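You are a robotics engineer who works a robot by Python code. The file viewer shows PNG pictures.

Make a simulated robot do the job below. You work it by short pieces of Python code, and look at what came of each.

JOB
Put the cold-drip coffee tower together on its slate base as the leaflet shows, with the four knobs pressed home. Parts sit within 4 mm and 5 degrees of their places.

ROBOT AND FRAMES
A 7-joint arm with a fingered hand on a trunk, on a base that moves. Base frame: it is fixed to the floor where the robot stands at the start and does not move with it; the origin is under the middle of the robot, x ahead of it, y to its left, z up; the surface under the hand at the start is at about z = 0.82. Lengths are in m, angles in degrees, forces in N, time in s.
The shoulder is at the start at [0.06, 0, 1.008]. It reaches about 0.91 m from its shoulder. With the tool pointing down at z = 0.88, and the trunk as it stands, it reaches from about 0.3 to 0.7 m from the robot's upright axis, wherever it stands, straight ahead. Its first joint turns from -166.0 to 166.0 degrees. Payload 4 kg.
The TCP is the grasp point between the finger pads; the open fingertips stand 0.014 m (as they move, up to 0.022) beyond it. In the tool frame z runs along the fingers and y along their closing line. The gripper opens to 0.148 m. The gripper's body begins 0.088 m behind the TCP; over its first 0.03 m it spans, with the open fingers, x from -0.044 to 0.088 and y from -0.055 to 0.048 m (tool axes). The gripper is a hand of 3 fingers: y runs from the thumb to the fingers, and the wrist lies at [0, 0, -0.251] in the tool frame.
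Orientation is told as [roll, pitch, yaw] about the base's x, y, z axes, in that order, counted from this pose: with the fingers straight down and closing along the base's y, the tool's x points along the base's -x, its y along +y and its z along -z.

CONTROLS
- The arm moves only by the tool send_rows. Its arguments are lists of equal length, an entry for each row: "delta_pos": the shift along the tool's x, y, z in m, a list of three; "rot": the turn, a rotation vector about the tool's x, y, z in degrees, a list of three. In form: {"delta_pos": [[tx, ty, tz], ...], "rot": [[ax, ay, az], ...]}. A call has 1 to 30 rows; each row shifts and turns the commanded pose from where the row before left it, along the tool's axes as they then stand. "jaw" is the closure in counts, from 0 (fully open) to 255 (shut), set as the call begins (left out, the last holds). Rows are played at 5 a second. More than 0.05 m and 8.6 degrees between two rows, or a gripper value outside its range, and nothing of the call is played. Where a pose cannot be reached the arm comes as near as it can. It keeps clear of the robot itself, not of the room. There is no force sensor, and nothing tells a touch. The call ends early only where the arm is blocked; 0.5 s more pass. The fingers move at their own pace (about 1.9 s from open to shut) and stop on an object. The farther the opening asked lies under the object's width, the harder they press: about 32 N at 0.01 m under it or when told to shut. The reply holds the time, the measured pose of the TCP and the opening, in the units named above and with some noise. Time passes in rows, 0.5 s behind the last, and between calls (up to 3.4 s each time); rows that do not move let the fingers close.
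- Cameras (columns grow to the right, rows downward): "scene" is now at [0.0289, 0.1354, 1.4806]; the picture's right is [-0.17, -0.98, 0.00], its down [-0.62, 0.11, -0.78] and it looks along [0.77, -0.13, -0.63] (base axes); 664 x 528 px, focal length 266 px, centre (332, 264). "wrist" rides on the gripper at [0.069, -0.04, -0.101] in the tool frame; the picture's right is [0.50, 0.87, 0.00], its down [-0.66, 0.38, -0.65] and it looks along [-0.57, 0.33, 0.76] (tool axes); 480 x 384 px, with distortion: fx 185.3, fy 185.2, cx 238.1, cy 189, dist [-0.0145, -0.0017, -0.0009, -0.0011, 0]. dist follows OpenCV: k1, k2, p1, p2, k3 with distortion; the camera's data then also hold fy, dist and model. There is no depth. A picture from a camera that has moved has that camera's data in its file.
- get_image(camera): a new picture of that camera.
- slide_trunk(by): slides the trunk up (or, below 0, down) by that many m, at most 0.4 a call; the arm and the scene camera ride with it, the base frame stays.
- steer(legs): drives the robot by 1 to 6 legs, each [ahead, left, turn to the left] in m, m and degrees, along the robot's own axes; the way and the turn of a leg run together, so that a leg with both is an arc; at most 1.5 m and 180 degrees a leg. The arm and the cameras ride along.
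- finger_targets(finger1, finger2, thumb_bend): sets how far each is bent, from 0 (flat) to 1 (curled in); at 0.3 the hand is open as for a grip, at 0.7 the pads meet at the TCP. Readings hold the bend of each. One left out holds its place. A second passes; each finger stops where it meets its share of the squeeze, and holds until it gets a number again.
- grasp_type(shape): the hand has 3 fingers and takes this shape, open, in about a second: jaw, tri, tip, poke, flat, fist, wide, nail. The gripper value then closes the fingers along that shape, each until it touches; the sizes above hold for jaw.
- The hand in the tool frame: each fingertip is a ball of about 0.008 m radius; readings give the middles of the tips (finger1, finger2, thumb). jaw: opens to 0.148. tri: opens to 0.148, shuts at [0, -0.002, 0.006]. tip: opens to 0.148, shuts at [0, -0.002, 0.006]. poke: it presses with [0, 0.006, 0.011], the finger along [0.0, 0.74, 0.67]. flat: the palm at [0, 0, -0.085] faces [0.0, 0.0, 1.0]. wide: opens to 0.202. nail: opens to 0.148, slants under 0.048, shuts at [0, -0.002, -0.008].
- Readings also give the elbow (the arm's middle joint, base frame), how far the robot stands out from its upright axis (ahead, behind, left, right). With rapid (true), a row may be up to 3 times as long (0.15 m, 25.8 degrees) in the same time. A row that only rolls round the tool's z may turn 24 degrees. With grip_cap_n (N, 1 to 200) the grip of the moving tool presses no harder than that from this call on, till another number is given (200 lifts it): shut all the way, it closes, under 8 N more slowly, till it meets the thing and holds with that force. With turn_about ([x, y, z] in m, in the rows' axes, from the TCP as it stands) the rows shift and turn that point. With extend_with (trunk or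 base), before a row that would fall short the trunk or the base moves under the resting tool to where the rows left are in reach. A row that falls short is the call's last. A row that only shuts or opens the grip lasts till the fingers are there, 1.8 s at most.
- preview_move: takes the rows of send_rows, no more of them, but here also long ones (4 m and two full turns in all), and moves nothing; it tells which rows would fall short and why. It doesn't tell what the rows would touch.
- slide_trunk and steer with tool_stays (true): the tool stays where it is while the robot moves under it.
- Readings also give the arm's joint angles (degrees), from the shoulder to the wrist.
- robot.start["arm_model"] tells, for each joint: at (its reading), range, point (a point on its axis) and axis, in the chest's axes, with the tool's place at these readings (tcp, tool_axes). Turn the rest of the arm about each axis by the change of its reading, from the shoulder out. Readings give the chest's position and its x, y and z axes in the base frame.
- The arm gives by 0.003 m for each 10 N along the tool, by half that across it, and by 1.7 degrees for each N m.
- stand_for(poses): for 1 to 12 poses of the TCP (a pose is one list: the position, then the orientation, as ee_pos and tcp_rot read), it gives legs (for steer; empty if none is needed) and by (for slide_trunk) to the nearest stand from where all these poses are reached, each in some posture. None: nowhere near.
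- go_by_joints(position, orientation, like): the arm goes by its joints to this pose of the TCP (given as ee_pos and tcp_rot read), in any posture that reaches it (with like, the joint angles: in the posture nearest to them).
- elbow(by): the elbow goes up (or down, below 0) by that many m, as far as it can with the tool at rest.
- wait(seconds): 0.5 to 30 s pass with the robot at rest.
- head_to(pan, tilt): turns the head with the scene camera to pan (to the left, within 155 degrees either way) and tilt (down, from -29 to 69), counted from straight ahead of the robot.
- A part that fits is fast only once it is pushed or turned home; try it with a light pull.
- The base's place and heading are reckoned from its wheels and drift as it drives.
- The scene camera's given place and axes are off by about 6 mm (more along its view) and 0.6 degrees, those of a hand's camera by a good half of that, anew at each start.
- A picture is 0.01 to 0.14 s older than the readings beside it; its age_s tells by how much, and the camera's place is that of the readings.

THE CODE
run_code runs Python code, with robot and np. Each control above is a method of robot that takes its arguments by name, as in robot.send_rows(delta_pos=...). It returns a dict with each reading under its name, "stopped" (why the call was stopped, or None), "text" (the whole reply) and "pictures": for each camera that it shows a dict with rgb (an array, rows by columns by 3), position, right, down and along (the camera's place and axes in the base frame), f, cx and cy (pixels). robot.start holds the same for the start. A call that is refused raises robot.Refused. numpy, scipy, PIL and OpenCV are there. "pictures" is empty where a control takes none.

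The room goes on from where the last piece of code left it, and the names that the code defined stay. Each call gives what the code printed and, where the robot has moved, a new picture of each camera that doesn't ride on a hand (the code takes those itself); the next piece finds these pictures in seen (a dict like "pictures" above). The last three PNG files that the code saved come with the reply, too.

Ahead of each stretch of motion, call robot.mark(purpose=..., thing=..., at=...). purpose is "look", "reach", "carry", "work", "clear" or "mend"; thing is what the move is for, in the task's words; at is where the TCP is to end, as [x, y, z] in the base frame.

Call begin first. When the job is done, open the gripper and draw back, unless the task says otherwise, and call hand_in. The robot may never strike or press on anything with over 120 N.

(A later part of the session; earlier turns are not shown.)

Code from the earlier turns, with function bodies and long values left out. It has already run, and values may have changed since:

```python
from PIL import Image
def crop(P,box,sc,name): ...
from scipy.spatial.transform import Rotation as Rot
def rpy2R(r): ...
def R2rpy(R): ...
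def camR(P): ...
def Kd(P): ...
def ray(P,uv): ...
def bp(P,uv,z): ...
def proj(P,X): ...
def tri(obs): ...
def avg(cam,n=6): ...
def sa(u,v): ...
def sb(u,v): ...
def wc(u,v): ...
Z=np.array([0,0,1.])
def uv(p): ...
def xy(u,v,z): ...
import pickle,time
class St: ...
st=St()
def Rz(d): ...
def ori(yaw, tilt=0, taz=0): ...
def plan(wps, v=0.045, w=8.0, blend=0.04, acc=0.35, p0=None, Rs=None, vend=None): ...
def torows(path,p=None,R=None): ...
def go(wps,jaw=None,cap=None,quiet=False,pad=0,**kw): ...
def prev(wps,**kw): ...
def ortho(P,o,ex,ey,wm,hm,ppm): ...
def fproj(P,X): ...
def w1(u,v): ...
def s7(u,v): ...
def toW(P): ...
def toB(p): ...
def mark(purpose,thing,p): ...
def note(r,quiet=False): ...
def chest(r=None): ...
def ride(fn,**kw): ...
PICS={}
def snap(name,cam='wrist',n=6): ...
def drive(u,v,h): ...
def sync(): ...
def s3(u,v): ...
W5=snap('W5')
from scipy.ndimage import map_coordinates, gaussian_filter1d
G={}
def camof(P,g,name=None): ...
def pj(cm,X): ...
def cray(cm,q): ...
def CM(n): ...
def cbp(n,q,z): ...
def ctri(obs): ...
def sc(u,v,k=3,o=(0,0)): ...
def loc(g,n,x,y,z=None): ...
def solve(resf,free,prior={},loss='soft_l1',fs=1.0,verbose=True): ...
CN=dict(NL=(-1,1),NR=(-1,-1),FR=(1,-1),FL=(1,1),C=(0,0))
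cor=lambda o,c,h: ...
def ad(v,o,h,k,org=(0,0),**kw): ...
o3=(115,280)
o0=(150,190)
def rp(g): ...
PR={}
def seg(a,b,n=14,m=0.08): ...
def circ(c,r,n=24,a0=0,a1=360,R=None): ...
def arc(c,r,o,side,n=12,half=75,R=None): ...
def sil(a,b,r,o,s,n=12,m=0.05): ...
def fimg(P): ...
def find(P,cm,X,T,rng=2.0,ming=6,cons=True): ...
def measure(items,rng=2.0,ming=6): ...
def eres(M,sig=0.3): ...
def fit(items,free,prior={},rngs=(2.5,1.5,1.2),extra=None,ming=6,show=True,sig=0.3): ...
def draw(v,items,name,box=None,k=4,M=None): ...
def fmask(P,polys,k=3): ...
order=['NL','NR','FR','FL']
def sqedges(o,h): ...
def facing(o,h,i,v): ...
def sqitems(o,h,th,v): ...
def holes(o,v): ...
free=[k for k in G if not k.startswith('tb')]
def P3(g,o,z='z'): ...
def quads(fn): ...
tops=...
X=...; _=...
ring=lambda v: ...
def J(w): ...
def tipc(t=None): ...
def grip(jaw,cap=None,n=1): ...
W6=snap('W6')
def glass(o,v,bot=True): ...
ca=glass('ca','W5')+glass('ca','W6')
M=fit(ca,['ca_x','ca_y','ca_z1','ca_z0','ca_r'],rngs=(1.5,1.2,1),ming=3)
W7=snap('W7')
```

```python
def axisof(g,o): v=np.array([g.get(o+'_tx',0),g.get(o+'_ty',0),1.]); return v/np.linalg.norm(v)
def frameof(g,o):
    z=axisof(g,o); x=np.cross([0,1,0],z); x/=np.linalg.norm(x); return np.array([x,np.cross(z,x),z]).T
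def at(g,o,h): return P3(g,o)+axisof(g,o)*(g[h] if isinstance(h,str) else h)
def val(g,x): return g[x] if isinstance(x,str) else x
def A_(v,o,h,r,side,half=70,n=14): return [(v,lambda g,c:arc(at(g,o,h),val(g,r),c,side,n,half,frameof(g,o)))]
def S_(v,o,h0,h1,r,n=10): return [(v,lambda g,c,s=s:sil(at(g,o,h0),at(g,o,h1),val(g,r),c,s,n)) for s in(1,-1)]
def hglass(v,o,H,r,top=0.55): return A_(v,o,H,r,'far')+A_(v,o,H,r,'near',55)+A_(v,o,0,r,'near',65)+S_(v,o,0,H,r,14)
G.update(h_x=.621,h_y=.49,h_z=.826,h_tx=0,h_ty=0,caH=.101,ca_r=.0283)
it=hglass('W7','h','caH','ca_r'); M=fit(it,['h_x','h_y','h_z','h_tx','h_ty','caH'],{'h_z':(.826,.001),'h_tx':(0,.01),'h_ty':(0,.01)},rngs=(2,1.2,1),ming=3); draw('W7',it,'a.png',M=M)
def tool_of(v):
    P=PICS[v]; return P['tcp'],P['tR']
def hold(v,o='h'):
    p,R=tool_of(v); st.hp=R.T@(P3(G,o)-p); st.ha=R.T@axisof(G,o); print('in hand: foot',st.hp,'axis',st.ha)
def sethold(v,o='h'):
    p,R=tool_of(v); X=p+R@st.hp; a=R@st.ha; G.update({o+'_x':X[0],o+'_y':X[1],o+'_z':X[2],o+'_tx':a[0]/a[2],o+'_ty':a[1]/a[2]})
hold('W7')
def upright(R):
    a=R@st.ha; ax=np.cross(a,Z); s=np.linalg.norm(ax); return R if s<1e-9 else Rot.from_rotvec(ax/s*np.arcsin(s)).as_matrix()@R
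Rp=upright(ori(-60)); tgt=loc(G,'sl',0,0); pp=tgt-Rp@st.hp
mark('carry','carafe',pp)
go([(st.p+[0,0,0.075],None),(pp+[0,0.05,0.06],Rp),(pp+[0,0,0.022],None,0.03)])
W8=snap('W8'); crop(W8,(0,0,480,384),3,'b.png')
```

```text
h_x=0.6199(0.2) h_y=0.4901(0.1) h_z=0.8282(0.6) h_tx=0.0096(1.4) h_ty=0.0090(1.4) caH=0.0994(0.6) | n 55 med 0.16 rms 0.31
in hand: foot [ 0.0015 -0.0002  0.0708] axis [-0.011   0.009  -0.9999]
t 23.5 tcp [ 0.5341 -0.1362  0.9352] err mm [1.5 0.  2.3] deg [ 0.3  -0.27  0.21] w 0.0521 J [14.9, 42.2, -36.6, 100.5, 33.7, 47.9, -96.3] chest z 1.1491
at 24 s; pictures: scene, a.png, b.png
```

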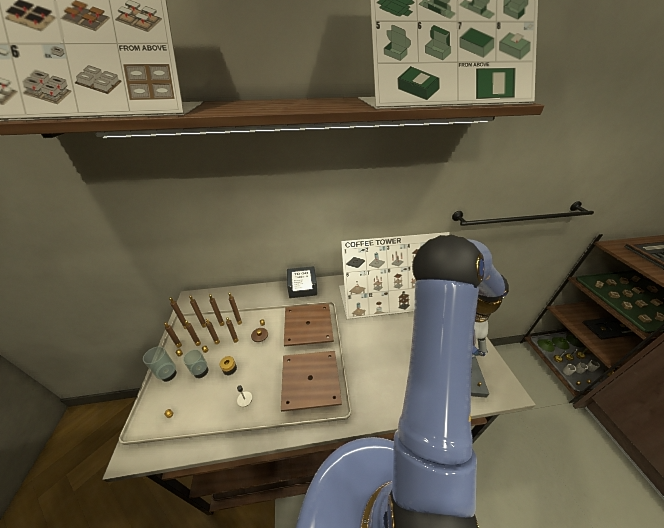

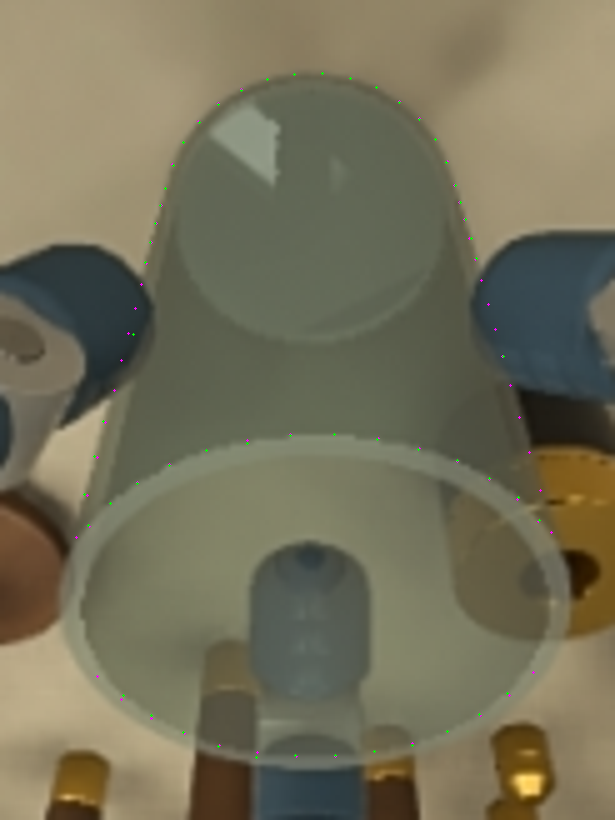

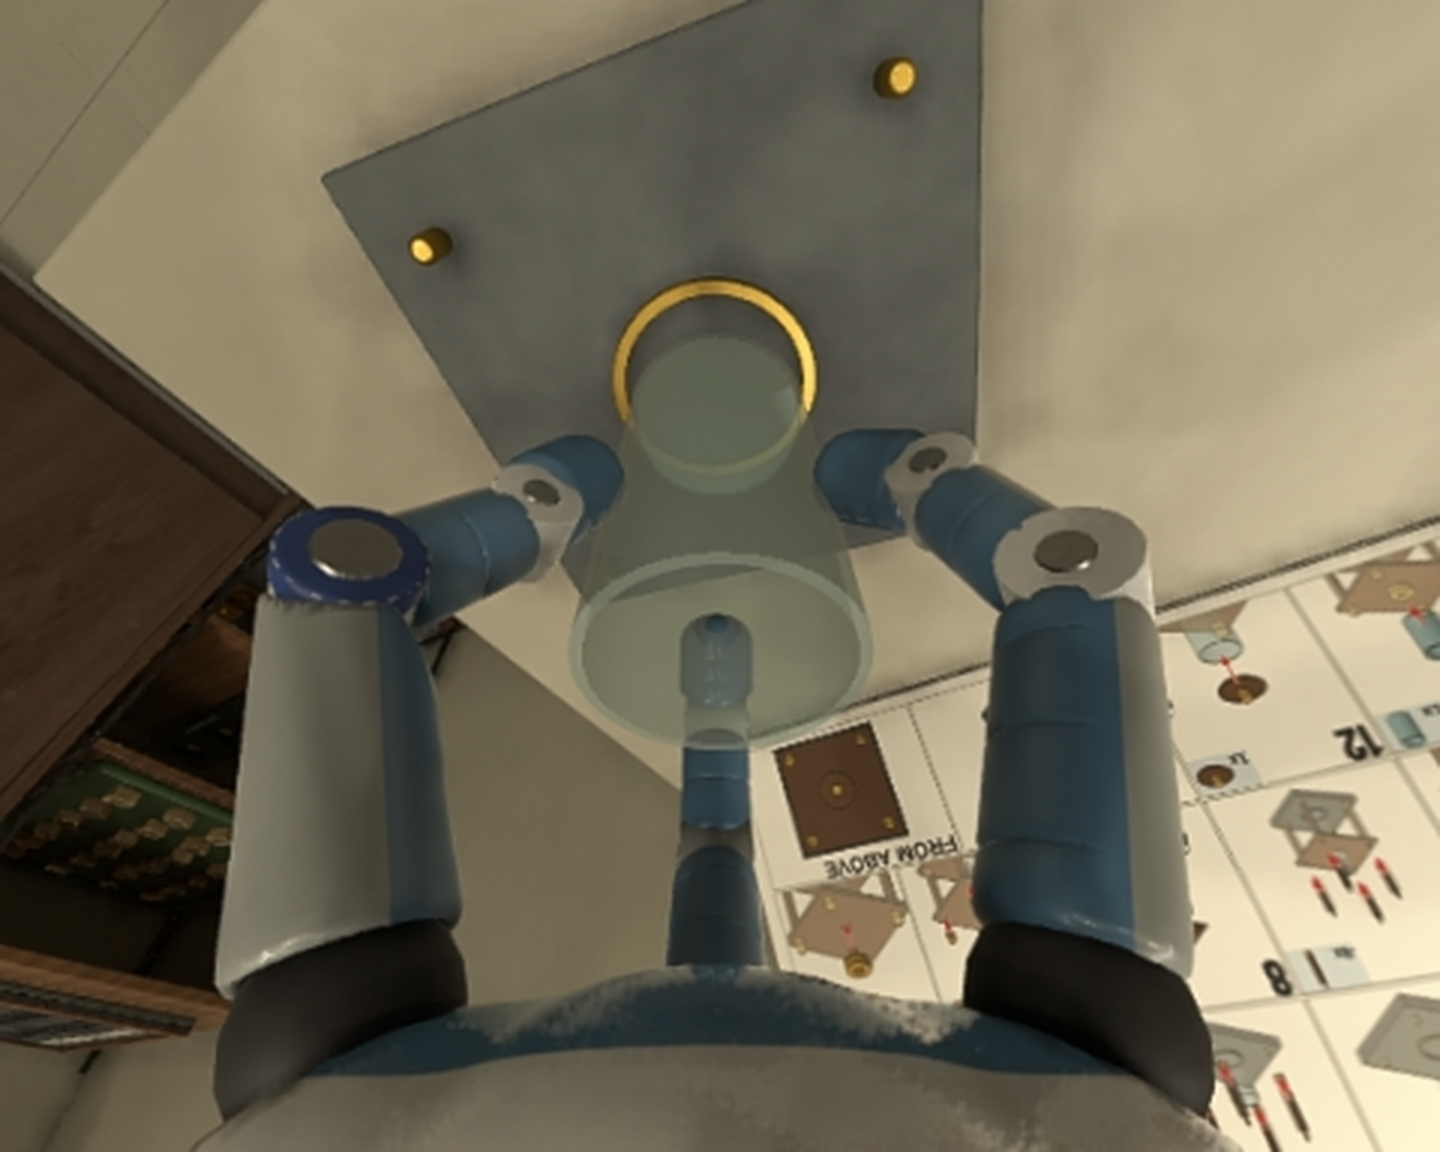

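```python
class TD(dict):
    def __init__(s,d): super().__init__(d); s.used=set()
    def __getitem__(s,k): s.used.add(k); return dict.__getitem__(s,k)
    def get(s,k,d=None): s.used.add(k); return dict.get(s,k,d)
def fit(items,free,prior={},rngs=(2.5,1.5,1.2),extra=None,ming=6,show=True,sig=0.3,iters=4):
    ix={k:i for i,k in enumerate(free)}
    for rg in rngs:
        M=measure(items,rg,ming); vs=set(m[0] for m in M); cdep={}
        for v in vs: g=TD(G); camof(PICS[v],g,v); cdep[v]=[k for k in g.used if k in ix]
        deps=[]
        for m in M: g=TD(G); m[1](g,CM(m[0])[0]); deps.append([k for k in g.used if k in ix])
        for itn in range(iters):
            cms={v:CM(v) for v in vs}; cmd={(v,k):camof(PICS[v],{**G,k:G[k]+1e-6},v) for v in vs for k in cdep[v]}
            rs=[];Js=[]
            for (v,fn,q,n,ok),dp in zip(M,deps):
                cm=cms[v]; X=fn(G,cm[0])[0][ok]; p0=pj(cm,X); nn=n[ok]; r=((p0-q[ok])*nn).sum(1)/sig; Jm=np.zeros((len(r),len(free)))
                for k in dp:
                    x=G[k];G[k]=x+1e-6; Jm[:,ix[k]]+=((pj(cm,fn(G,cm[0])[0][ok])-p0)*nn).sum(1)/sig/1e-6; G[k]=x
                for k in cdep[v]: Jm[:,ix[k]]+=((pj(cmd[v,k],X)-p0)*nn).sum(1)/sig/1e-6
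                rs.append(r);Js.append(Jm)
            r=np.concatenate(rs);Jm=np.concatenate(Js); w=1/(1+(r/1.5)**2) if itn>0 else 1/np.sqrt(1+r*r/4)
            H=Jm.T@(Jm*w[:,None]); b=Jm.T@(w*r)
            for k in free:
                m_,s_=prior.get(k,(G[k],1.0)); H[ix[k],ix[k]]+=1/s_**2; b[ix[k]]+=(G[k]-m_)/s_**2
            if extra:
                e=np.array(extra(G)); Je=np.array([(np.array(extra({**G,k:G[k]+1e-6}))-e)/1e-6 for k in free]).T; H+=Je.T@Je; b+=Je.T@e
            d=-np.linalg.solve(H,b)
            for k in free: G[k]+=d[ix[k]]
    sd=np.sqrt(np.diag(np.linalg.inv(H))); r=r*sig
    if show: print(' '.join('%s=%.4f(%.1f)'%(k,G[k],sd[ix[k]]*1e3) for k in free if show is True or k in show),'| n',len(r),'med %.2f rms %.2f'%(np.median(np.abs(r)),r.std()))
    return M
fmask(W6,[[(330,258),(365,295),(320,370),(240,410),(300,600),(310,660),(450,640),(450,430),(500,430),(510,640),(645,660),(665,590),(710,400),(650,335),(588,300),(620,260),(700,270),(760,335),(826,360),(812,660),(830,768),(130,768),(112,360),(210,335),(275,295)],[(420,240),(470,218),(530,245),(582,440),(480,502),(372,440)]],2)
fmask(W8,[[(570,430),(630,460),(600,530),(430,630),(465,920),(470,1000),(680,960),(680,610),(755,610),(765,960),(965,990),(975,880),(1000,610),(900,530),(810,470),(850,425),(975,430),(1030,505),(1150,530),(1195,970),(1250,1152),(190,1152),(215,970),(265,540),(400,505),(490,480)]])
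G.update(pn_r=.004,pn_h=.012,pn_t=.003,rg_o=.0345,rg_i=.030)
def pinitems(v,k,top=True):
    b=lambda g,h:loc(g,'sl',CN[k][0]*g['pin'],CN[k][1]*g['pin'],g['sl_z']+h)
    it=[(v,lambda g,c:arc(b(g,0),g['pn_r'],c,'near',8,70))]+[(v,lambda g,c,s=s:sil(b(g,0),b(g,g['pn_h']-.002),g['pn_r'],c,s,4,.2)) for s in(1,-1)]
    if top: it+=[(v,lambda g,c,s=s:arc(b(g,g['pn_h']),g['pn_t'],c,s,8,80)) for s in('near','far')]
    return it
G['bt']=.009
cal=[]
for v in('W0','W2','W3','W4','W8','S5','S4','S0'): cal+=sqitems('sl','sl_h','slt',v)
for v in('W4','W5','W6','S3','S0','W0','S2'):
    for o in('b1','b2'): cal+=sqitems(o,'bh','bt',v)
for v in('W4','W5','W6'):
    for o in('b1','b2'): cal+=holes(o,v)
for v in('W4','W5','W6','S3','S5'): cal+=[(v,lambda g,c,a=a:circ(np.array([g['pl_x'],g['pl_y'],g['pl_z']]),g['pl_r'],8,a,a+80)) for a in(0,90,180,270)]
def addview(v):
    for k in 'xyz': G[v+'_t'+k]=0.;G[v+'_r'+k]=0.;PR[v+'_t'+k]=(0,.0005);PR[v+'_r'+k]=(0,.0015)
addview('W6');addview('W8')
CALF=[k for k in free]+[v+'_'+a+k for v in('W6','W8') for a in 'tr' for k in 'xyz']
PR['bt']=(.009,.002)
t=time.time(); M=fit(cal,CALF,PR,rngs=(2.5,1.5,1.2),show=[k for k in CALF if k[0]!='W' or k[1] in '68']); print(time.time()-t)
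it=pinitems('W8','NL')+pinitems('W8','NR')
draw('W8',cal+it+ring('W8'),'a.png',(90,0,350,200),5,M); draw('W6',cal,'b.png',(0,0,400,250),3,M);
```

```text
wrist_tx=0.0009(0.4) wrist_ty=-0.0044(1.7) wrist_tz=-0.0017(2.0) wrist_rx=-0.0018(1.2) wrist_ry=-0.0027(1.3) wrist_rz=0.0032(1.2) wrist_cx=-0.4768(195.5) wrist_cy=0.4423(225.6) scene_tx=-0.0014(1.2) scene_ty=0.0013(2.1) scene_tz=-0.0088(1.8) scene_rx=0.0064(1.5) scene_ry=0.0035(1.6) scene_rz=0.0023(0.9) scene_cx=0.9547(311.0) scene_cy=-0.3945(358.3) sl_x=0.5320(0.5) sl_y=-0.1343(0.5) sl_z=0.8415(2.6) sl_a=-0.2407(1.4) sl_h=0.0910(0.2) pin=0.0653(0.1) b1_x=0.5463(0.4) b1_y=0.3148(0.4) b1_z=0.8593(2.6) b1_a=-0.0488(1.3) b2_x=0.7529(0.6) b2_y=0.3049(0.5) b2_z=0.8607(2.6) b2_a=-0.0493(1.4) bh=0.0843(0.1) st0_x=-0.0042(0.3) st0_y=-0.0020(0.5) st0_a=0.0042(0.8) bt=0.0069(0.2) slt=0.0200(0.6) rh=0.0049(0.0) rc=0.0077(0.1) pl_x=0.5267(0.5) pl_y=0.5112(0.5) pl_z=0.8303(2.6) pl_r=0.0218(0.1) W6_tx=-0.0003(0.3) W6_ty=0.0002(0.3) W6_tz=0.0008(0.3) W6_rx=-0.0003(1.3) W6_ry=-0.0004(0.9) W6_rz=-0.0014(0.9) W8_tx=-0.0002(0.4) W8_ty=-0.0009(0.4) W8_tz=-0.0006(0.3) W8_rx=-0.0007(1.4) W8_ry=0.0004(1.3) W8_rz=0.0000(1.1) | n 1270 med 0.13 rms 0.31
4.176979064941406
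at 24 s; pictures: a.png, b.png
```

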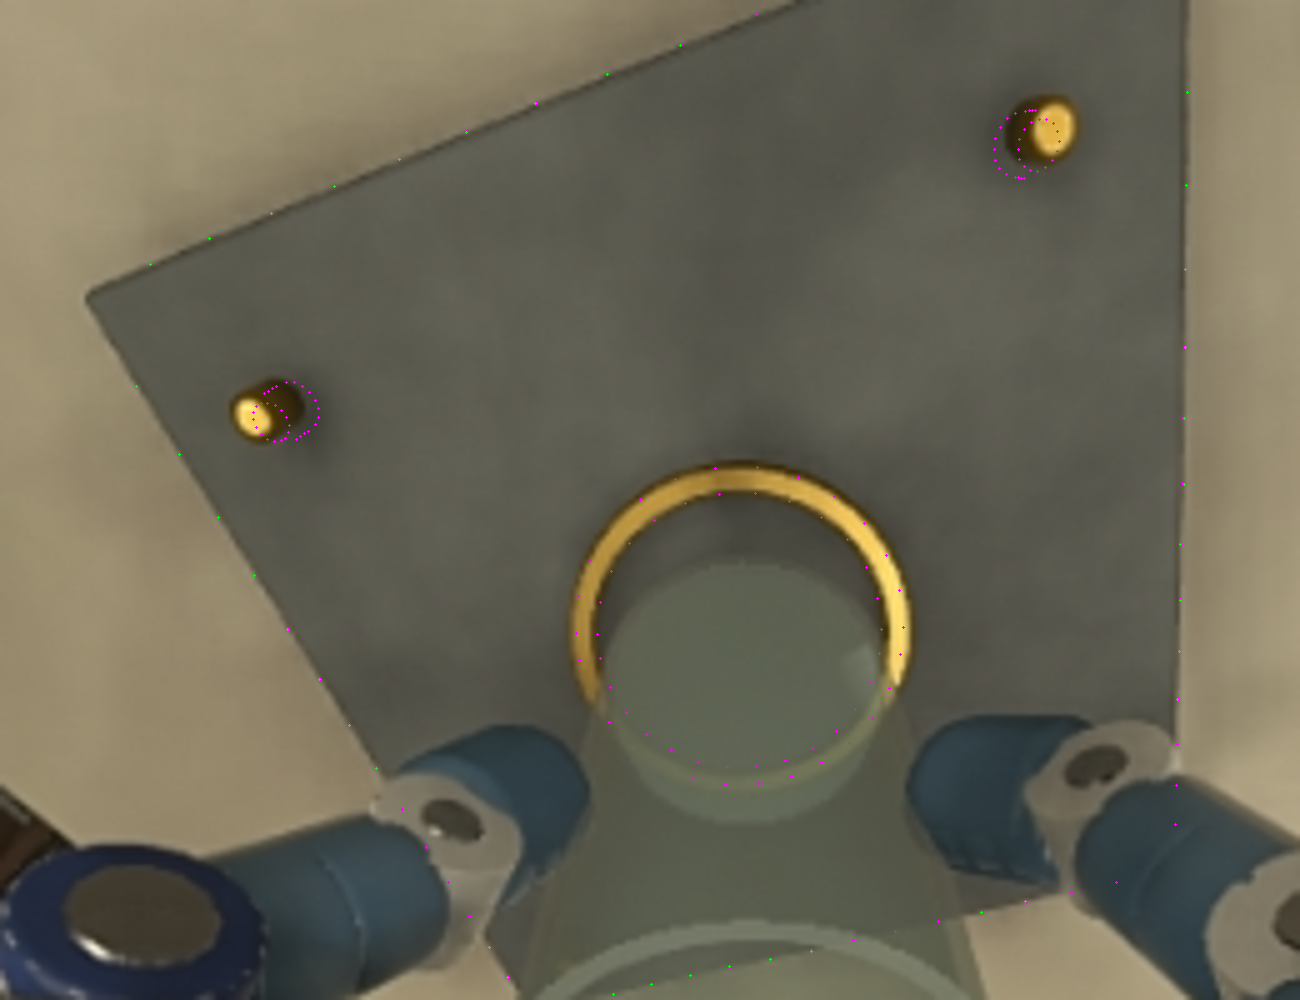

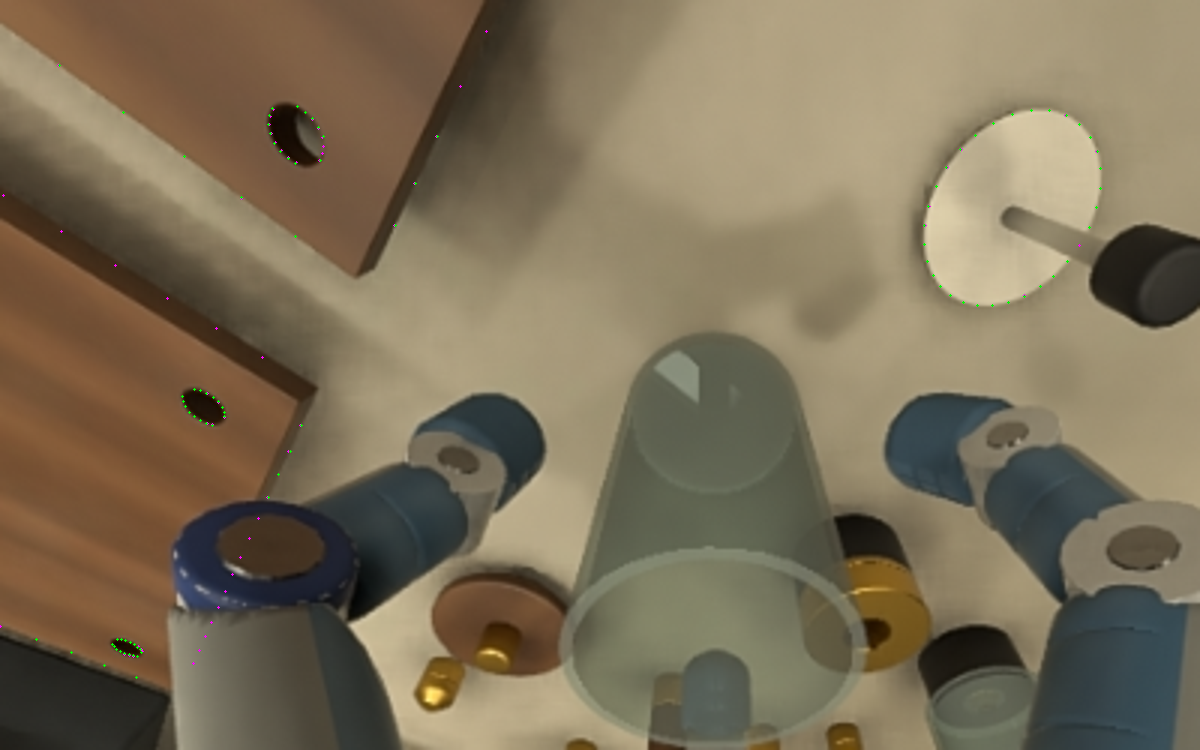

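```python
tp={'NL':[('W8',sc(1053,128,5,(90,0))),('W3',sc(360,316,8,(160,110))),('W2',sc(477,287,2)),('W0',sc(360,287,2))],
'NR':[('W8',sc(252,417,5,(90,0))),('W3',sc(295,708,8,(160,110))),('W2',sc(408,376,2)),('W0',sc(255,143,2))],
'FL':[('W3',sc(888,437,8,(160,110))),('W2',sc(580,352,2)),('W4',sc(85,402)),('W0',sc(259,335,2))],
'FR':[('W3',sc(727,788,8,(160,110))),('W2',sc(503,423,2)),('W0',sc(145,219,2))]}
Q={}
for k in tp: X,r=ctri(tp[k]); Q[k]=X; print(k,X,Rz(-np.degrees(G['sl_a']))@(X-loc(G,'sl',0,0)),r)
for i in range(4): print(np.linalg.norm(Q[order[i]]-Q[order[(i+1)%4]]))
ims=[draw(v,sum([pinitems(v,k) for k in order],[])+sqitems('sl','sl_h','slt',v),None,b,6) for v,b in(('W3',(175,115,295,225)),('W2',(185,112,310,222)))]
Image.fromarray(np.hstack(ims)).save('a.png')
draw('W4',pinitems('W4','FL')+sqitems('sl','sl_h','slt','W4'),'b.png',(0,15,80,155),8);
```

```text
NL [ 0.4827 -0.0532  0.856 ] [-0.0672  0.067   0.0145] [[0.1, -0.7], [-0.3, -0.4], [0.3, 0.3], [-0.3, -0.2]]
NR [ 0.4508 -0.1834  0.8542] [-0.0671 -0.067   0.0127] [[0.5, -0.4], [-0.2, -0.0], [0.4, 0.4], [0.1, -0.4]]
FL [ 0.6117 -0.0845  0.8565] [0.0655 0.0674 0.015 ] [[-0.2, -0.3], [0.1, 0.7], [0.4, -0.0], [0.2, -0.0]]
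FR [ 0.5801 -0.2146  0.8548] [ 0.0658 -0.0665  0.0133] [[-0.1, -0.1], [-0.0, -0.1], [-0.4, 0.1]]
0.13406627100037652
0.1329388297853251
0.13391546626302933
0.13266667810280197
at 24 s; pictures: a.png, b.png
```

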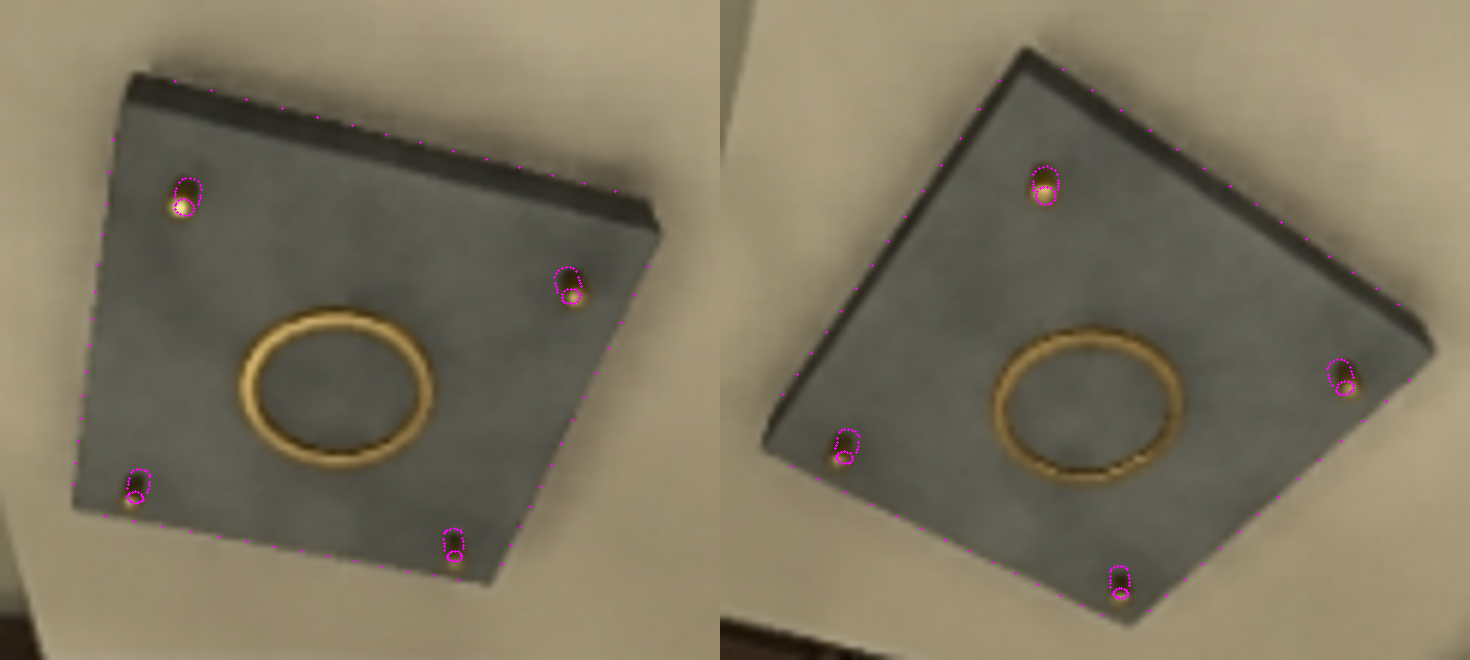

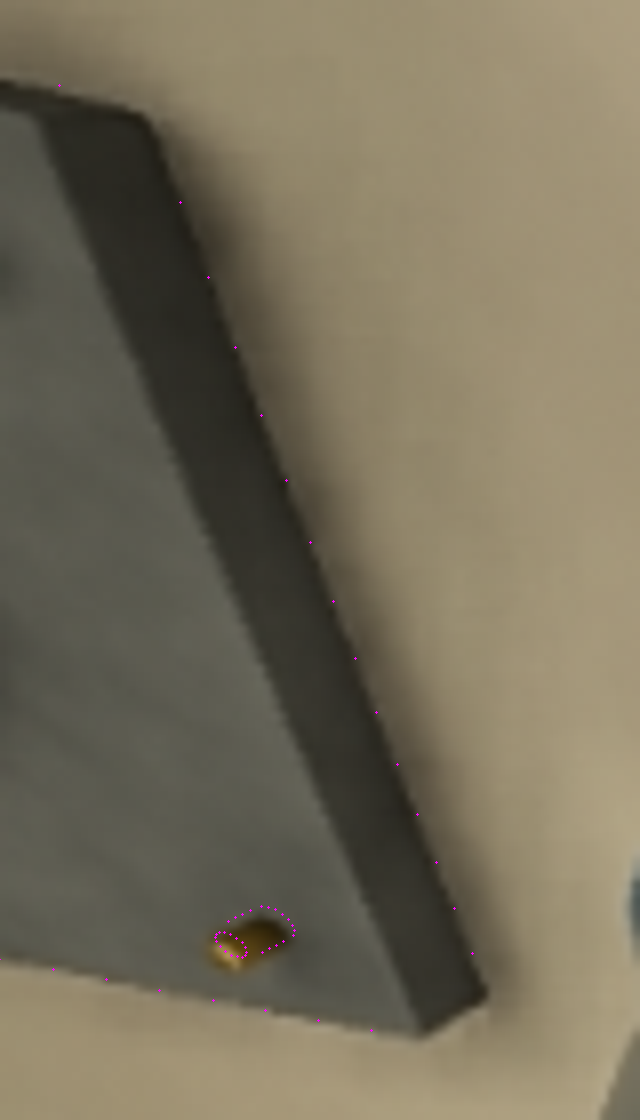

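```python
G.update(pn_h=.0135,pn_r=.0039,pn_t=.0028,pin2=.0667)
def pinitems(v,k,top=True,sp='pin2'):
    b=lambda g,h:loc(g,'sl',CN[k][0]*g[sp],CN[k][1]*g[sp],g['sl_z']+h)
    it=[(v,lambda g,c:arc(b(g,0),g['pn_r'],c,'near',8,70))]+[(v,lambda g,c,s=s:sil(b(g,0),b(g,g['pn_h']-.002),g['pn_r'],c,s,4,.2)) for s in(1,-1)]
    if top: it+=[(v,lambda g,c,s=s:arc(b(g,g['pn_h']),g['pn_t'],c,s,8,80)) for s in('near','far')]
    return it
def pex(g): return np.concatenate([(pj(camof(PICS[v],g,v),loc(g,'sl',CN[k][0]*g['pin2'],CN[k][1]*g['pin2'],g['sl_z']+g['pn_h']))[0]-q)/0.3 for k in tp for v,q in tp[k]])
pi8=pinitems('W8','NL')+pinitems('W8','NR')
tops_=[(v,f) for v in('W2','W3','W4','W0') for i,f in enumerate(sqedges('sl','sl_h')) if facing('sl','sl_h',i,v) and not (v=='W0')]
sh=['wrist_tx','wrist_ty','wrist_tz','sl_x','sl_y','sl_z','sl_h','slt','pin','pin2','bh','b1_z','b2_z','pn_h','pn_r','pn_t','pl_z']
F2=CALF+['pin2','pn_h','pn_r','pn_t']
M=fit(cal+pi8+tops_,F2,PR,rngs=(1.5,1.2),extra=pex,show=sh)
M=fit(cal+pi8+tops_,F2,PR,rngs=(1.5,1.2),extra=lambda g:np.r_[pex(g),(g['pin']-g['pin2'])/2e-5],show=sh)
print({k:round(G[k]*1e3,2) for k in G if k[0]=='W'})
G.update(rg_o=.0345,rg_i=.030,rg_z=G['sl_z']+.004)
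rn=[('W8',lambda g,c,r=r:arc(loc(g,'sl',0,0,g['rg_z']),g[r],c,'near',18,100)) for r in('rg_o','rg_i')]
M2=fit(rn,['rg_o','rg_i','rg_z'],rngs=(1.5,1))
sethold('W8'); it=hglass('W8','h','caH','ca_r'); z0=G['h_z']; print(P3(G,'h'))
M3=fit(it,['h_x','h_y','h_z','h_tx','h_ty'],{'h_z':(z0,.001),'h_tx':(0,.01),'h_ty':(0,.01)},rngs=(2,1.2,1),ming=2.5)
draw('W8',rn+it+pi8,'a.png',(120,10,320,260),5,M+M2+M3);
```

```text
wrist_tx=0.0010(0.4) wrist_ty=-0.0046(1.7) wrist_tz=-0.0019(2.0) sl_x=0.5317(0.5) sl_y=-0.1342(0.4) sl_z=0.8432(2.6) sl_h=0.0904(0.1) pin=0.0653(0.1) b1_z=0.8592(2.6) b2_z=0.8608(2.6) bh=0.0844(0.1) slt=0.0221(0.2) pl_z=0.8301(2.6) pin2=0.0666(0.1) pn_h=0.0130(0.2) pn_r=0.0039(0.0) pn_t=0.0027(0.0) | n 1393 med 0.13 rms 0.30
wrist_tx=0.0006(0.4) wrist_ty=-0.0040(1.7) wrist_tz=-0.0007(2.0) sl_x=0.5318(0.5) sl_y=-0.1342(0.4) sl_z=0.8443(2.6) sl_h=0.0899(0.1) pin=0.0661(0.1) b1_z=0.8566(2.6) b2_z=0.8570(2.6) bh=0.0853(0.1) slt=0.0220(0.2) pl_z=0.8290(2.6) pin2=0.0661(0.1) pn_h=0.0131(0.2) pn_r=0.0039(0.0) pn_t=0.0027(0.0) | n 1375 med 0.11 rms 0.28
{'W0_tx': np.float64(0.27), 'W0_rx': np.float64(-1.77), 'W0_ty': np.float64(0.19), 'W0_ry': np.float64(-0.43), 'W0_tz': np.float64(-0.52), 'W0_rz': np.float64(-0.66), 'W2_tx': np.float64(0.22), 'W2_rx': np.float64(-0.51), 'W2_ty': np.float64(-0.13), 'W2_ry': np.float64(-0.22), 'W2_tz': np.float64(0.36), 'W2_rz': np.float64(-0.73), 'W3_tx': np.float64(0.55), 'W3_rx': np.float64(-0.28), 'W3_ty': np.float64(0.35), 'W3_ry': np.float64(-0.44), 'W3_tz': np.float64(-0.22), 'W3_rz': np.float64(0.78), 'W4_tx': np.float64(-0.34), 'W4_rx': np.float64(-1.48), 'W4_ty': np.float64(-0.27), 'W4_ry': np.float64(0.86), 'W4_tz': np.float64(0.36), 'W4_rz': np.float64(-0.35), 'W5_tx': np.float64(0.06), 'W5_rx': np.float64(1.11), 'W5_ty': np.float64(0.09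), 'W5_ry': np.float64(0.84), 'W5_tz': np.float64(0.16), 'W5_rz': np.float64(0.98), 'W6_tx': np.float64(-0.06), 'W6_rx': np.float64(0.3), 'W6_ty': np.float64(0.44), 'W6_ry': np.float64(1.02), 'W6_tz': np.float64(-0.09), 'W6_rz': np.float64(-0.46), 'W8_tx': np.float64(-0.61), 'W8_rx': np.float64(-0.76), 'W8_ty': np.float64(-0.51), 'W8_ry': np.float64(-1.6), 'W8_tz': np.float64(-0.12), 'W8_rz': np.float64(0.08)}
rg_o=0.0346(0.1) rg_i=0.0310(0.1) rg_z=0.8488(0.3) | n 36 med 0.06 rms 0.18
[ 0.5344 -0.1349  0.8644]
h_x=0.5357(0.1) h_y=-0.1352(0.1) h_z=0.8643(0.2) h_tx=-0.0094(2.3) h_ty=-0.0096(1.5) | n 35 med 0.23 rms 0.42
at 24 s; pictures: a.png
```

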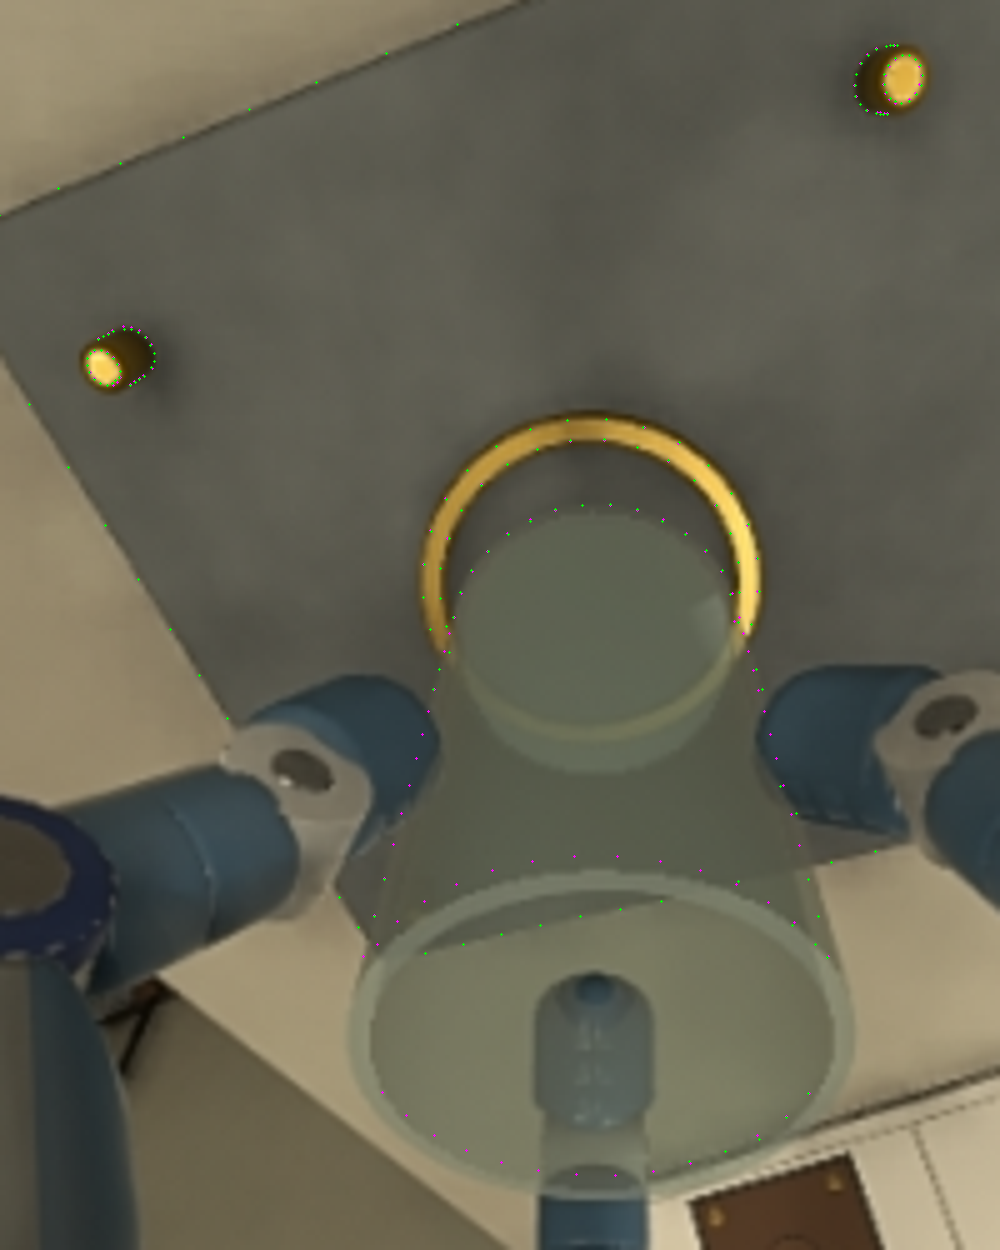

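```python
G['pin']=G['pin2']=0.066
def hglass(v,o,H,r,ri):
    return A_(v,o,H,r,'far',80)+A_(v,o,H,r,'near',55)+A_(v,o,H,ri,'far',80)+A_(v,o,H,ri,'near',70)+A_(v,o,0,r,'near',65)+S_(v,o,0,H,r,14)
for v in('W6','W8'): PICS[v].pop('mask')
G.update(ca_x=.6207,ca_y=.4897,ca_z=.826,caH=.1015,ca_r=.0288,ca_ri=.0262)
it=hglass('W5','ca','caH','ca_r','ca_ri')+hglass('W6','ca','caH','ca_r','ca_ri')
M=fit(it,['ca_x','ca_y','ca_z','caH','ca_r','ca_ri'],rngs=(1.2,1,1),ming=2.5); draw('W6',it,'b.png',M=M)
G.update(h_z=G['ca_z']+W8['tcp'][2]-W7['tcp'][2],h_x=.535,h_y=-.1355,h_tx=0,h_ty=0); z0=G['h_z']
it=hglass('W8','h','caH','ca_r','ca_ri')
M3=fit(it,['h_x','h_y','h_z','h_tx','h_ty'],{'h_z':(z0,.001),'h_tx':(0,.01),'h_ty':(0,.01)},rngs=(1.5,1.2,1),ming=2.5)
draw('W8',it,'a.png',M=M3); print(z0,loc(G,'sl',0,0)-P3(G,'h'))
```

```text
ca_x=0.6214(0.1) ca_y=0.4894(0.1) ca_z=0.8293(0.8) caH=0.0990(0.7) ca_r=0.0282(0.1) ca_ri=0.0275(0.1) | n 151 med 0.21 rms 0.47
h_x=0.5349(0.1) h_y=-0.1346(0.1) h_z=0.8669(0.1) h_tx=-0.0041(1.1) h_ty=-0.0083(1.2) | n 67 med 0.37 rms 0.48
0.8654869592095633 [-0.0031  0.0005 -0.0226]
at 24 s; pictures: b.png, a.png
```

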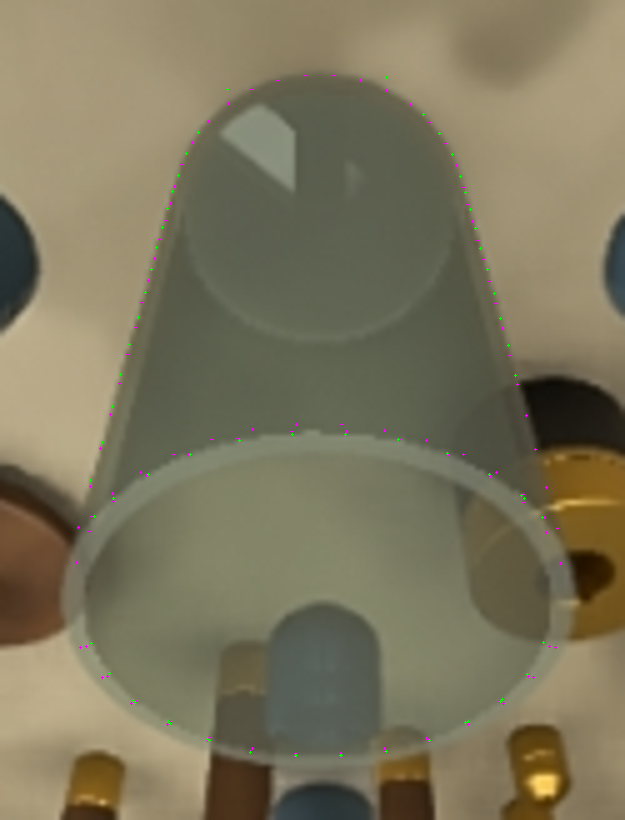

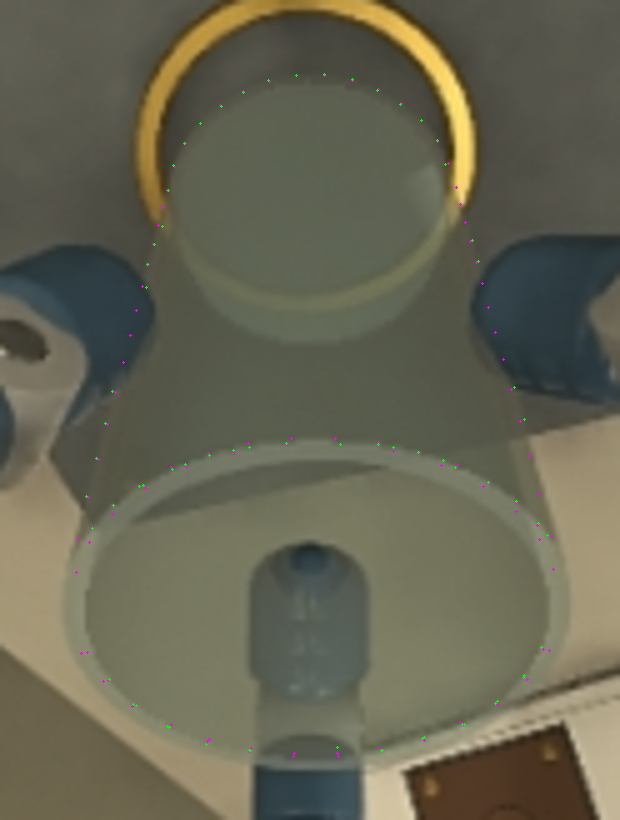

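```python
d=np.array([-0.0036,0.001,0])
go([(st.p+d+[0,0,-0.008],None,0.012),(st.p+d+[0,0,-0.0195],None,0.007)],blend=0.004)
W9=snap('W9'); crop(W9,(150,60,330,270),5,'a.png'); print(tipc())
```

```text
t 24.9 tcp [ 0.5312 -0.1333  0.9202] err mm [2.2 1.9 6.8] deg [ 0.09 -0.5   0.01] w 0.0527 J [14.8, 43.7, -36.7, 101.7, 36.2, 45.8, -98.4] chest z 1.1492  
(array([-0.0003,  0.0019,  0.0058]), np.float64(0.03331603663213233))
at 25 s; pictures: scene, a.png
```

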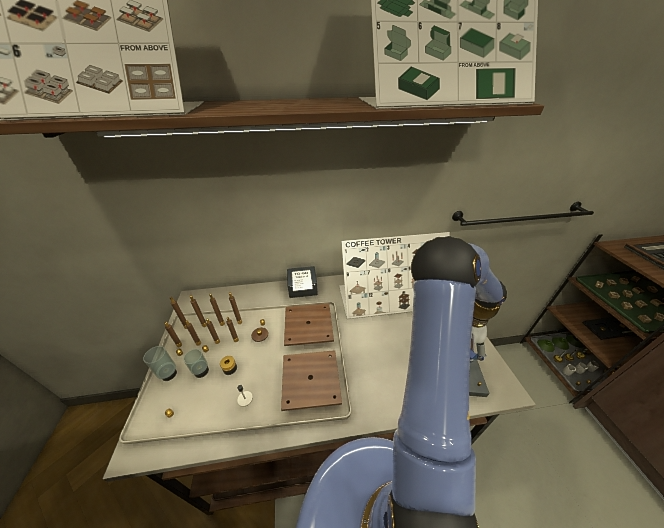

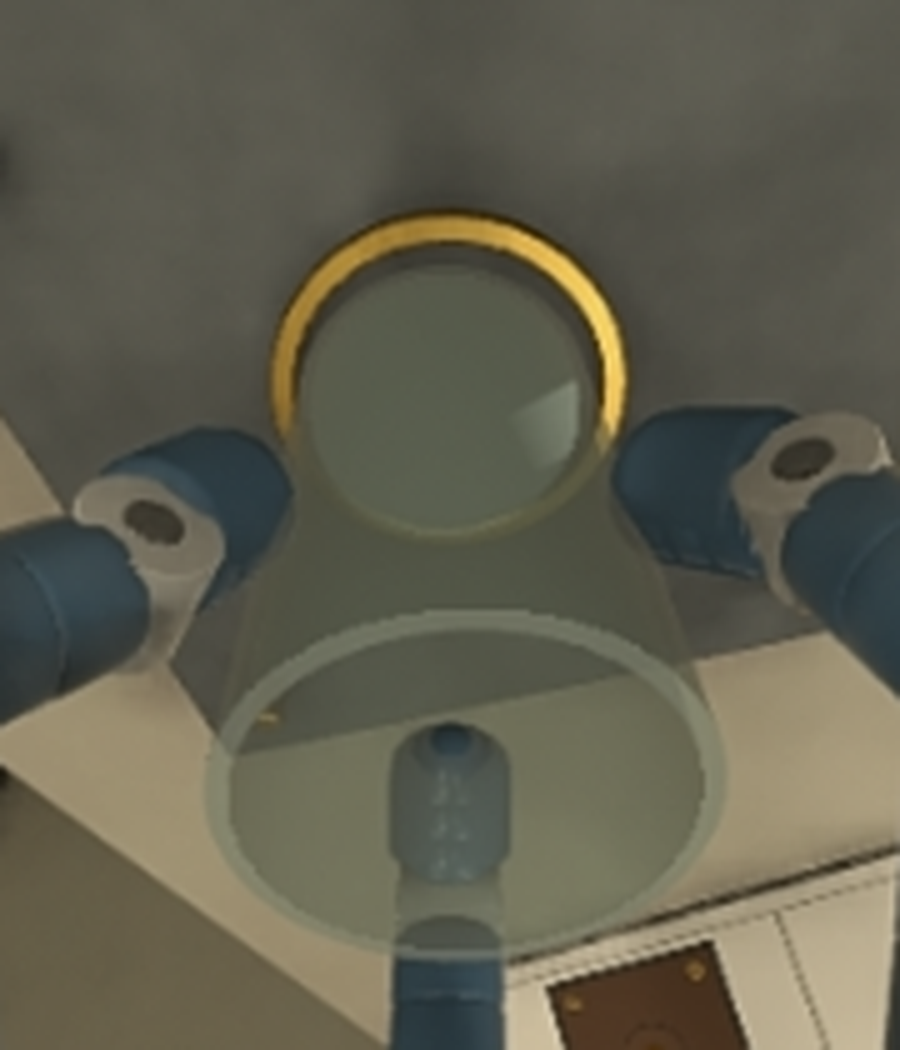

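```python
def sil(a,b,r,o,s,n=12,m=0.05):
    ax=(b-a)/np.linalg.norm(b-a); d=o-a; d=d-ax*(d@ax); L=np.linalg.norm(d); d/=L; e=np.cross(ax,d); c=r/L
    off=r*(c*d+s*np.sqrt(1-c*c)*e); X,T=seg(a+off,b+off,n,m); return X,T*s
def find(P,cm,X,T,rng=2.0,ming=6,cons=True,pol=None):
    q=pj(cm,X); t=pj(cm,X+T*1e-4)-q; t/=np.linalg.norm(t,axis=1)[:,None]+1e-12; n=np.c_[-t[:,1],t[:,0]]
    s=np.arange(-rng-1.5,rng+1.51,0.125); F=fimg(P); H,Wd=F[0].shape; pr=0
    for dt in(-0.6,0,0.6):
        xy=q[:,None]+t[:,None]*dt+n[:,None]*s[None,:,None]
        pr=pr+np.stack([map_coordinates(f,[xy[...,1],xy[...,0]],order=3,prefilter=False,mode='nearest') for f in F],-1)/3
    gr=gaussian_filter1d(pr,3.0,axis=1,order=1,mode='nearest')*8
    if pol is None: mag=np.linalg.norm(gr,axis=2)/np.sqrt(3)
    else:
        w=np.ones(3)*pol if np.isscalar(pol) else np.array(pol,float); mag=np.maximum(gr@w/np.linalg.norm(w)/np.sqrt(3),0)
    ins=np.abs(s)<=rng; pk=np.zeros_like(mag,bool); pk[:,1:-1]=(mag[:,1:-1]>=mag[:,:-2])&(mag[:,1:-1]>mag[:,2:])
    sco=np.where(pk&ins,mag*np.exp(-0.5*(s/(rng*0.8))**2),0); i=np.clip(sco.argmax(1),1,len(s)-2); j=np.arange(len(q))
    a,b,c=mag[j,i-1],mag[j,i],mag[j,i+1]; off=s[i]+0.125*0.5*(a-c)/np.minimum(a-2*b+c,-1e-9)
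    ok=(sco.max(1)>0)&(b>ming)&(q[:,0]>3)&(q[:,0]<Wd-4)&(q[:,1]>3)&(q[:,1]<H-4)
    if 'mask' in P: ok&=~P['mask'][np.clip(q[:,1].round().astype(int),0,H-1),np.clip(q[:,0].round().astype(int),0,Wd-1)]
    if cons and pol is None and ok.sum()>3:
        gv=gr[j,i]; m=np.median(gv[ok],0); cs=(gv@m)/(np.linalg.norm(gv,axis=1)*np.linalg.norm(m)+1e-9); ok&=cs>0.7
    return q+n*np.where(ok,off,0)[:,None],n,ok
def measure(items,rng=2.0,ming=6):
    M=[]
    for v,f in items:
        cm=CM(v); X,T=f(G,cm[0]); q,n,ok=find(PICS[v],cm,X,T,rng,ming,pol=getattr(f,'pol',None))
        if ok.sum()>=3: M.append((v,f,q,n,ok))
    return M
def pol(items,p):
    for v,f in items: f.pol=p
    return items
def hglass(v,o,H,r,ri,fl,dark=False):
    it=pol(A_(v,o,H,r,'near',55),-1)+pol(A_(v,o,H,ri,'far',80),1)+pol(A_(v,o,H,ri,'near',70),1)+pol(A_(v,o,fl,ri,'far',60),-1)
    if dark: return it+pol(A_(v,o,fl,ri,'near',80),-1)
    return it+pol(A_(v,o,H,r,'far',70),1)+pol(A_(v,o,0,r,'near',65),1)+pol(S_(v,o,0,H,r,14),1)
G.update(ca_x=.6214,ca_y=.4894,ca_z=.826,caH=.102,ca_r=.029,ca_ri=.0268,ca_f=.004)
it=hglass('W5','ca','caH','ca_r','ca_ri','ca_f')+hglass('W6','ca','caH','ca_r','ca_ri','ca_f')
M=fit(it,['ca_x','ca_y','ca_z','caH','ca_r','ca_ri','ca_f'],rngs=(3,2,1.2,1),ming=2); im1=draw('W6',it,None,(170,95,310,265),5,M)
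ims=[im1]
for v in('W8','W9'):
    if v=='W9':
        addview(v); fit(sqitems('sl','sl_h','slt',v)+pinitems(v,'NL')+pinitems(v,'NR'),[v+'_'+a+k for a in 'tr' for k in 'xyz'],PR)
    G.update(h_z=G['ca_z']+PICS[v]['tcp'][2]-W7['tcp'][2],h_x=PICS[v]['tcp'][0]+.001,h_y=PICS[v]['tcp'][1]+.001,h_tx=0,h_ty=0); z0=G['h_z']
    it=hglass(v,'h','caH','ca_r','ca_ri','ca_f',True)
    M3=fit(it,['h_x','h_y','h_z','h_tx','h_ty'],{'h_z':(z0,.003),'h_tx':(0,.03),'h_ty':(0,.03)},rngs=(4,2.5,1.2,1),ming=2)
    ims.append(draw(v,it,None,(170,95,310,265),5,M3)); print(z0,loc(G,'sl',0,0)-P3(G,'h'))
Image.fromarray(np.hstack(ims)).save('a.png')
```

```text
ca_x=0.6226(0.1) ca_y=0.4904(0.1) ca_z=0.8260(0.4) caH=0.1024(0.3) ca_r=0.0289(0.0) ca_ri=0.0265(0.0) ca_f=0.0020(0.4) | n 202 med 0.09 rms 0.19
h_x=0.5362(0.1) h_y=-0.1356(0.1) h_z=0.8644(0.1) h_tx=-0.0117(1.0) h_ty=-0.0009(1.1) | n 62 med 0.11 rms 0.41
0.8622213114245243 [-0.0045  0.0014 -0.0201]
W9_tx=-0.0010(0.1) W9_ty=-0.0002(0.1) W9_tz=-0.0005(0.1) W9_rx=-0.0001(1.2) W9_ry=-0.0005(0.9) W9_rz=0.0005(0.4) | n 106 med 0.14 rms 0.23
h_x=0.5308(0.1) h_y=-0.1335(0.1) h_z=0.8518(0.1) h_tx=-0.0257(1.2) h_ty=0.0195(1.2) | n 58 med 0.30 rms 0.44
0.8472213114245242 [ 0.001  -0.0007 -0.0075]
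at 25 s; pictures: none, as the robot has not moved
```

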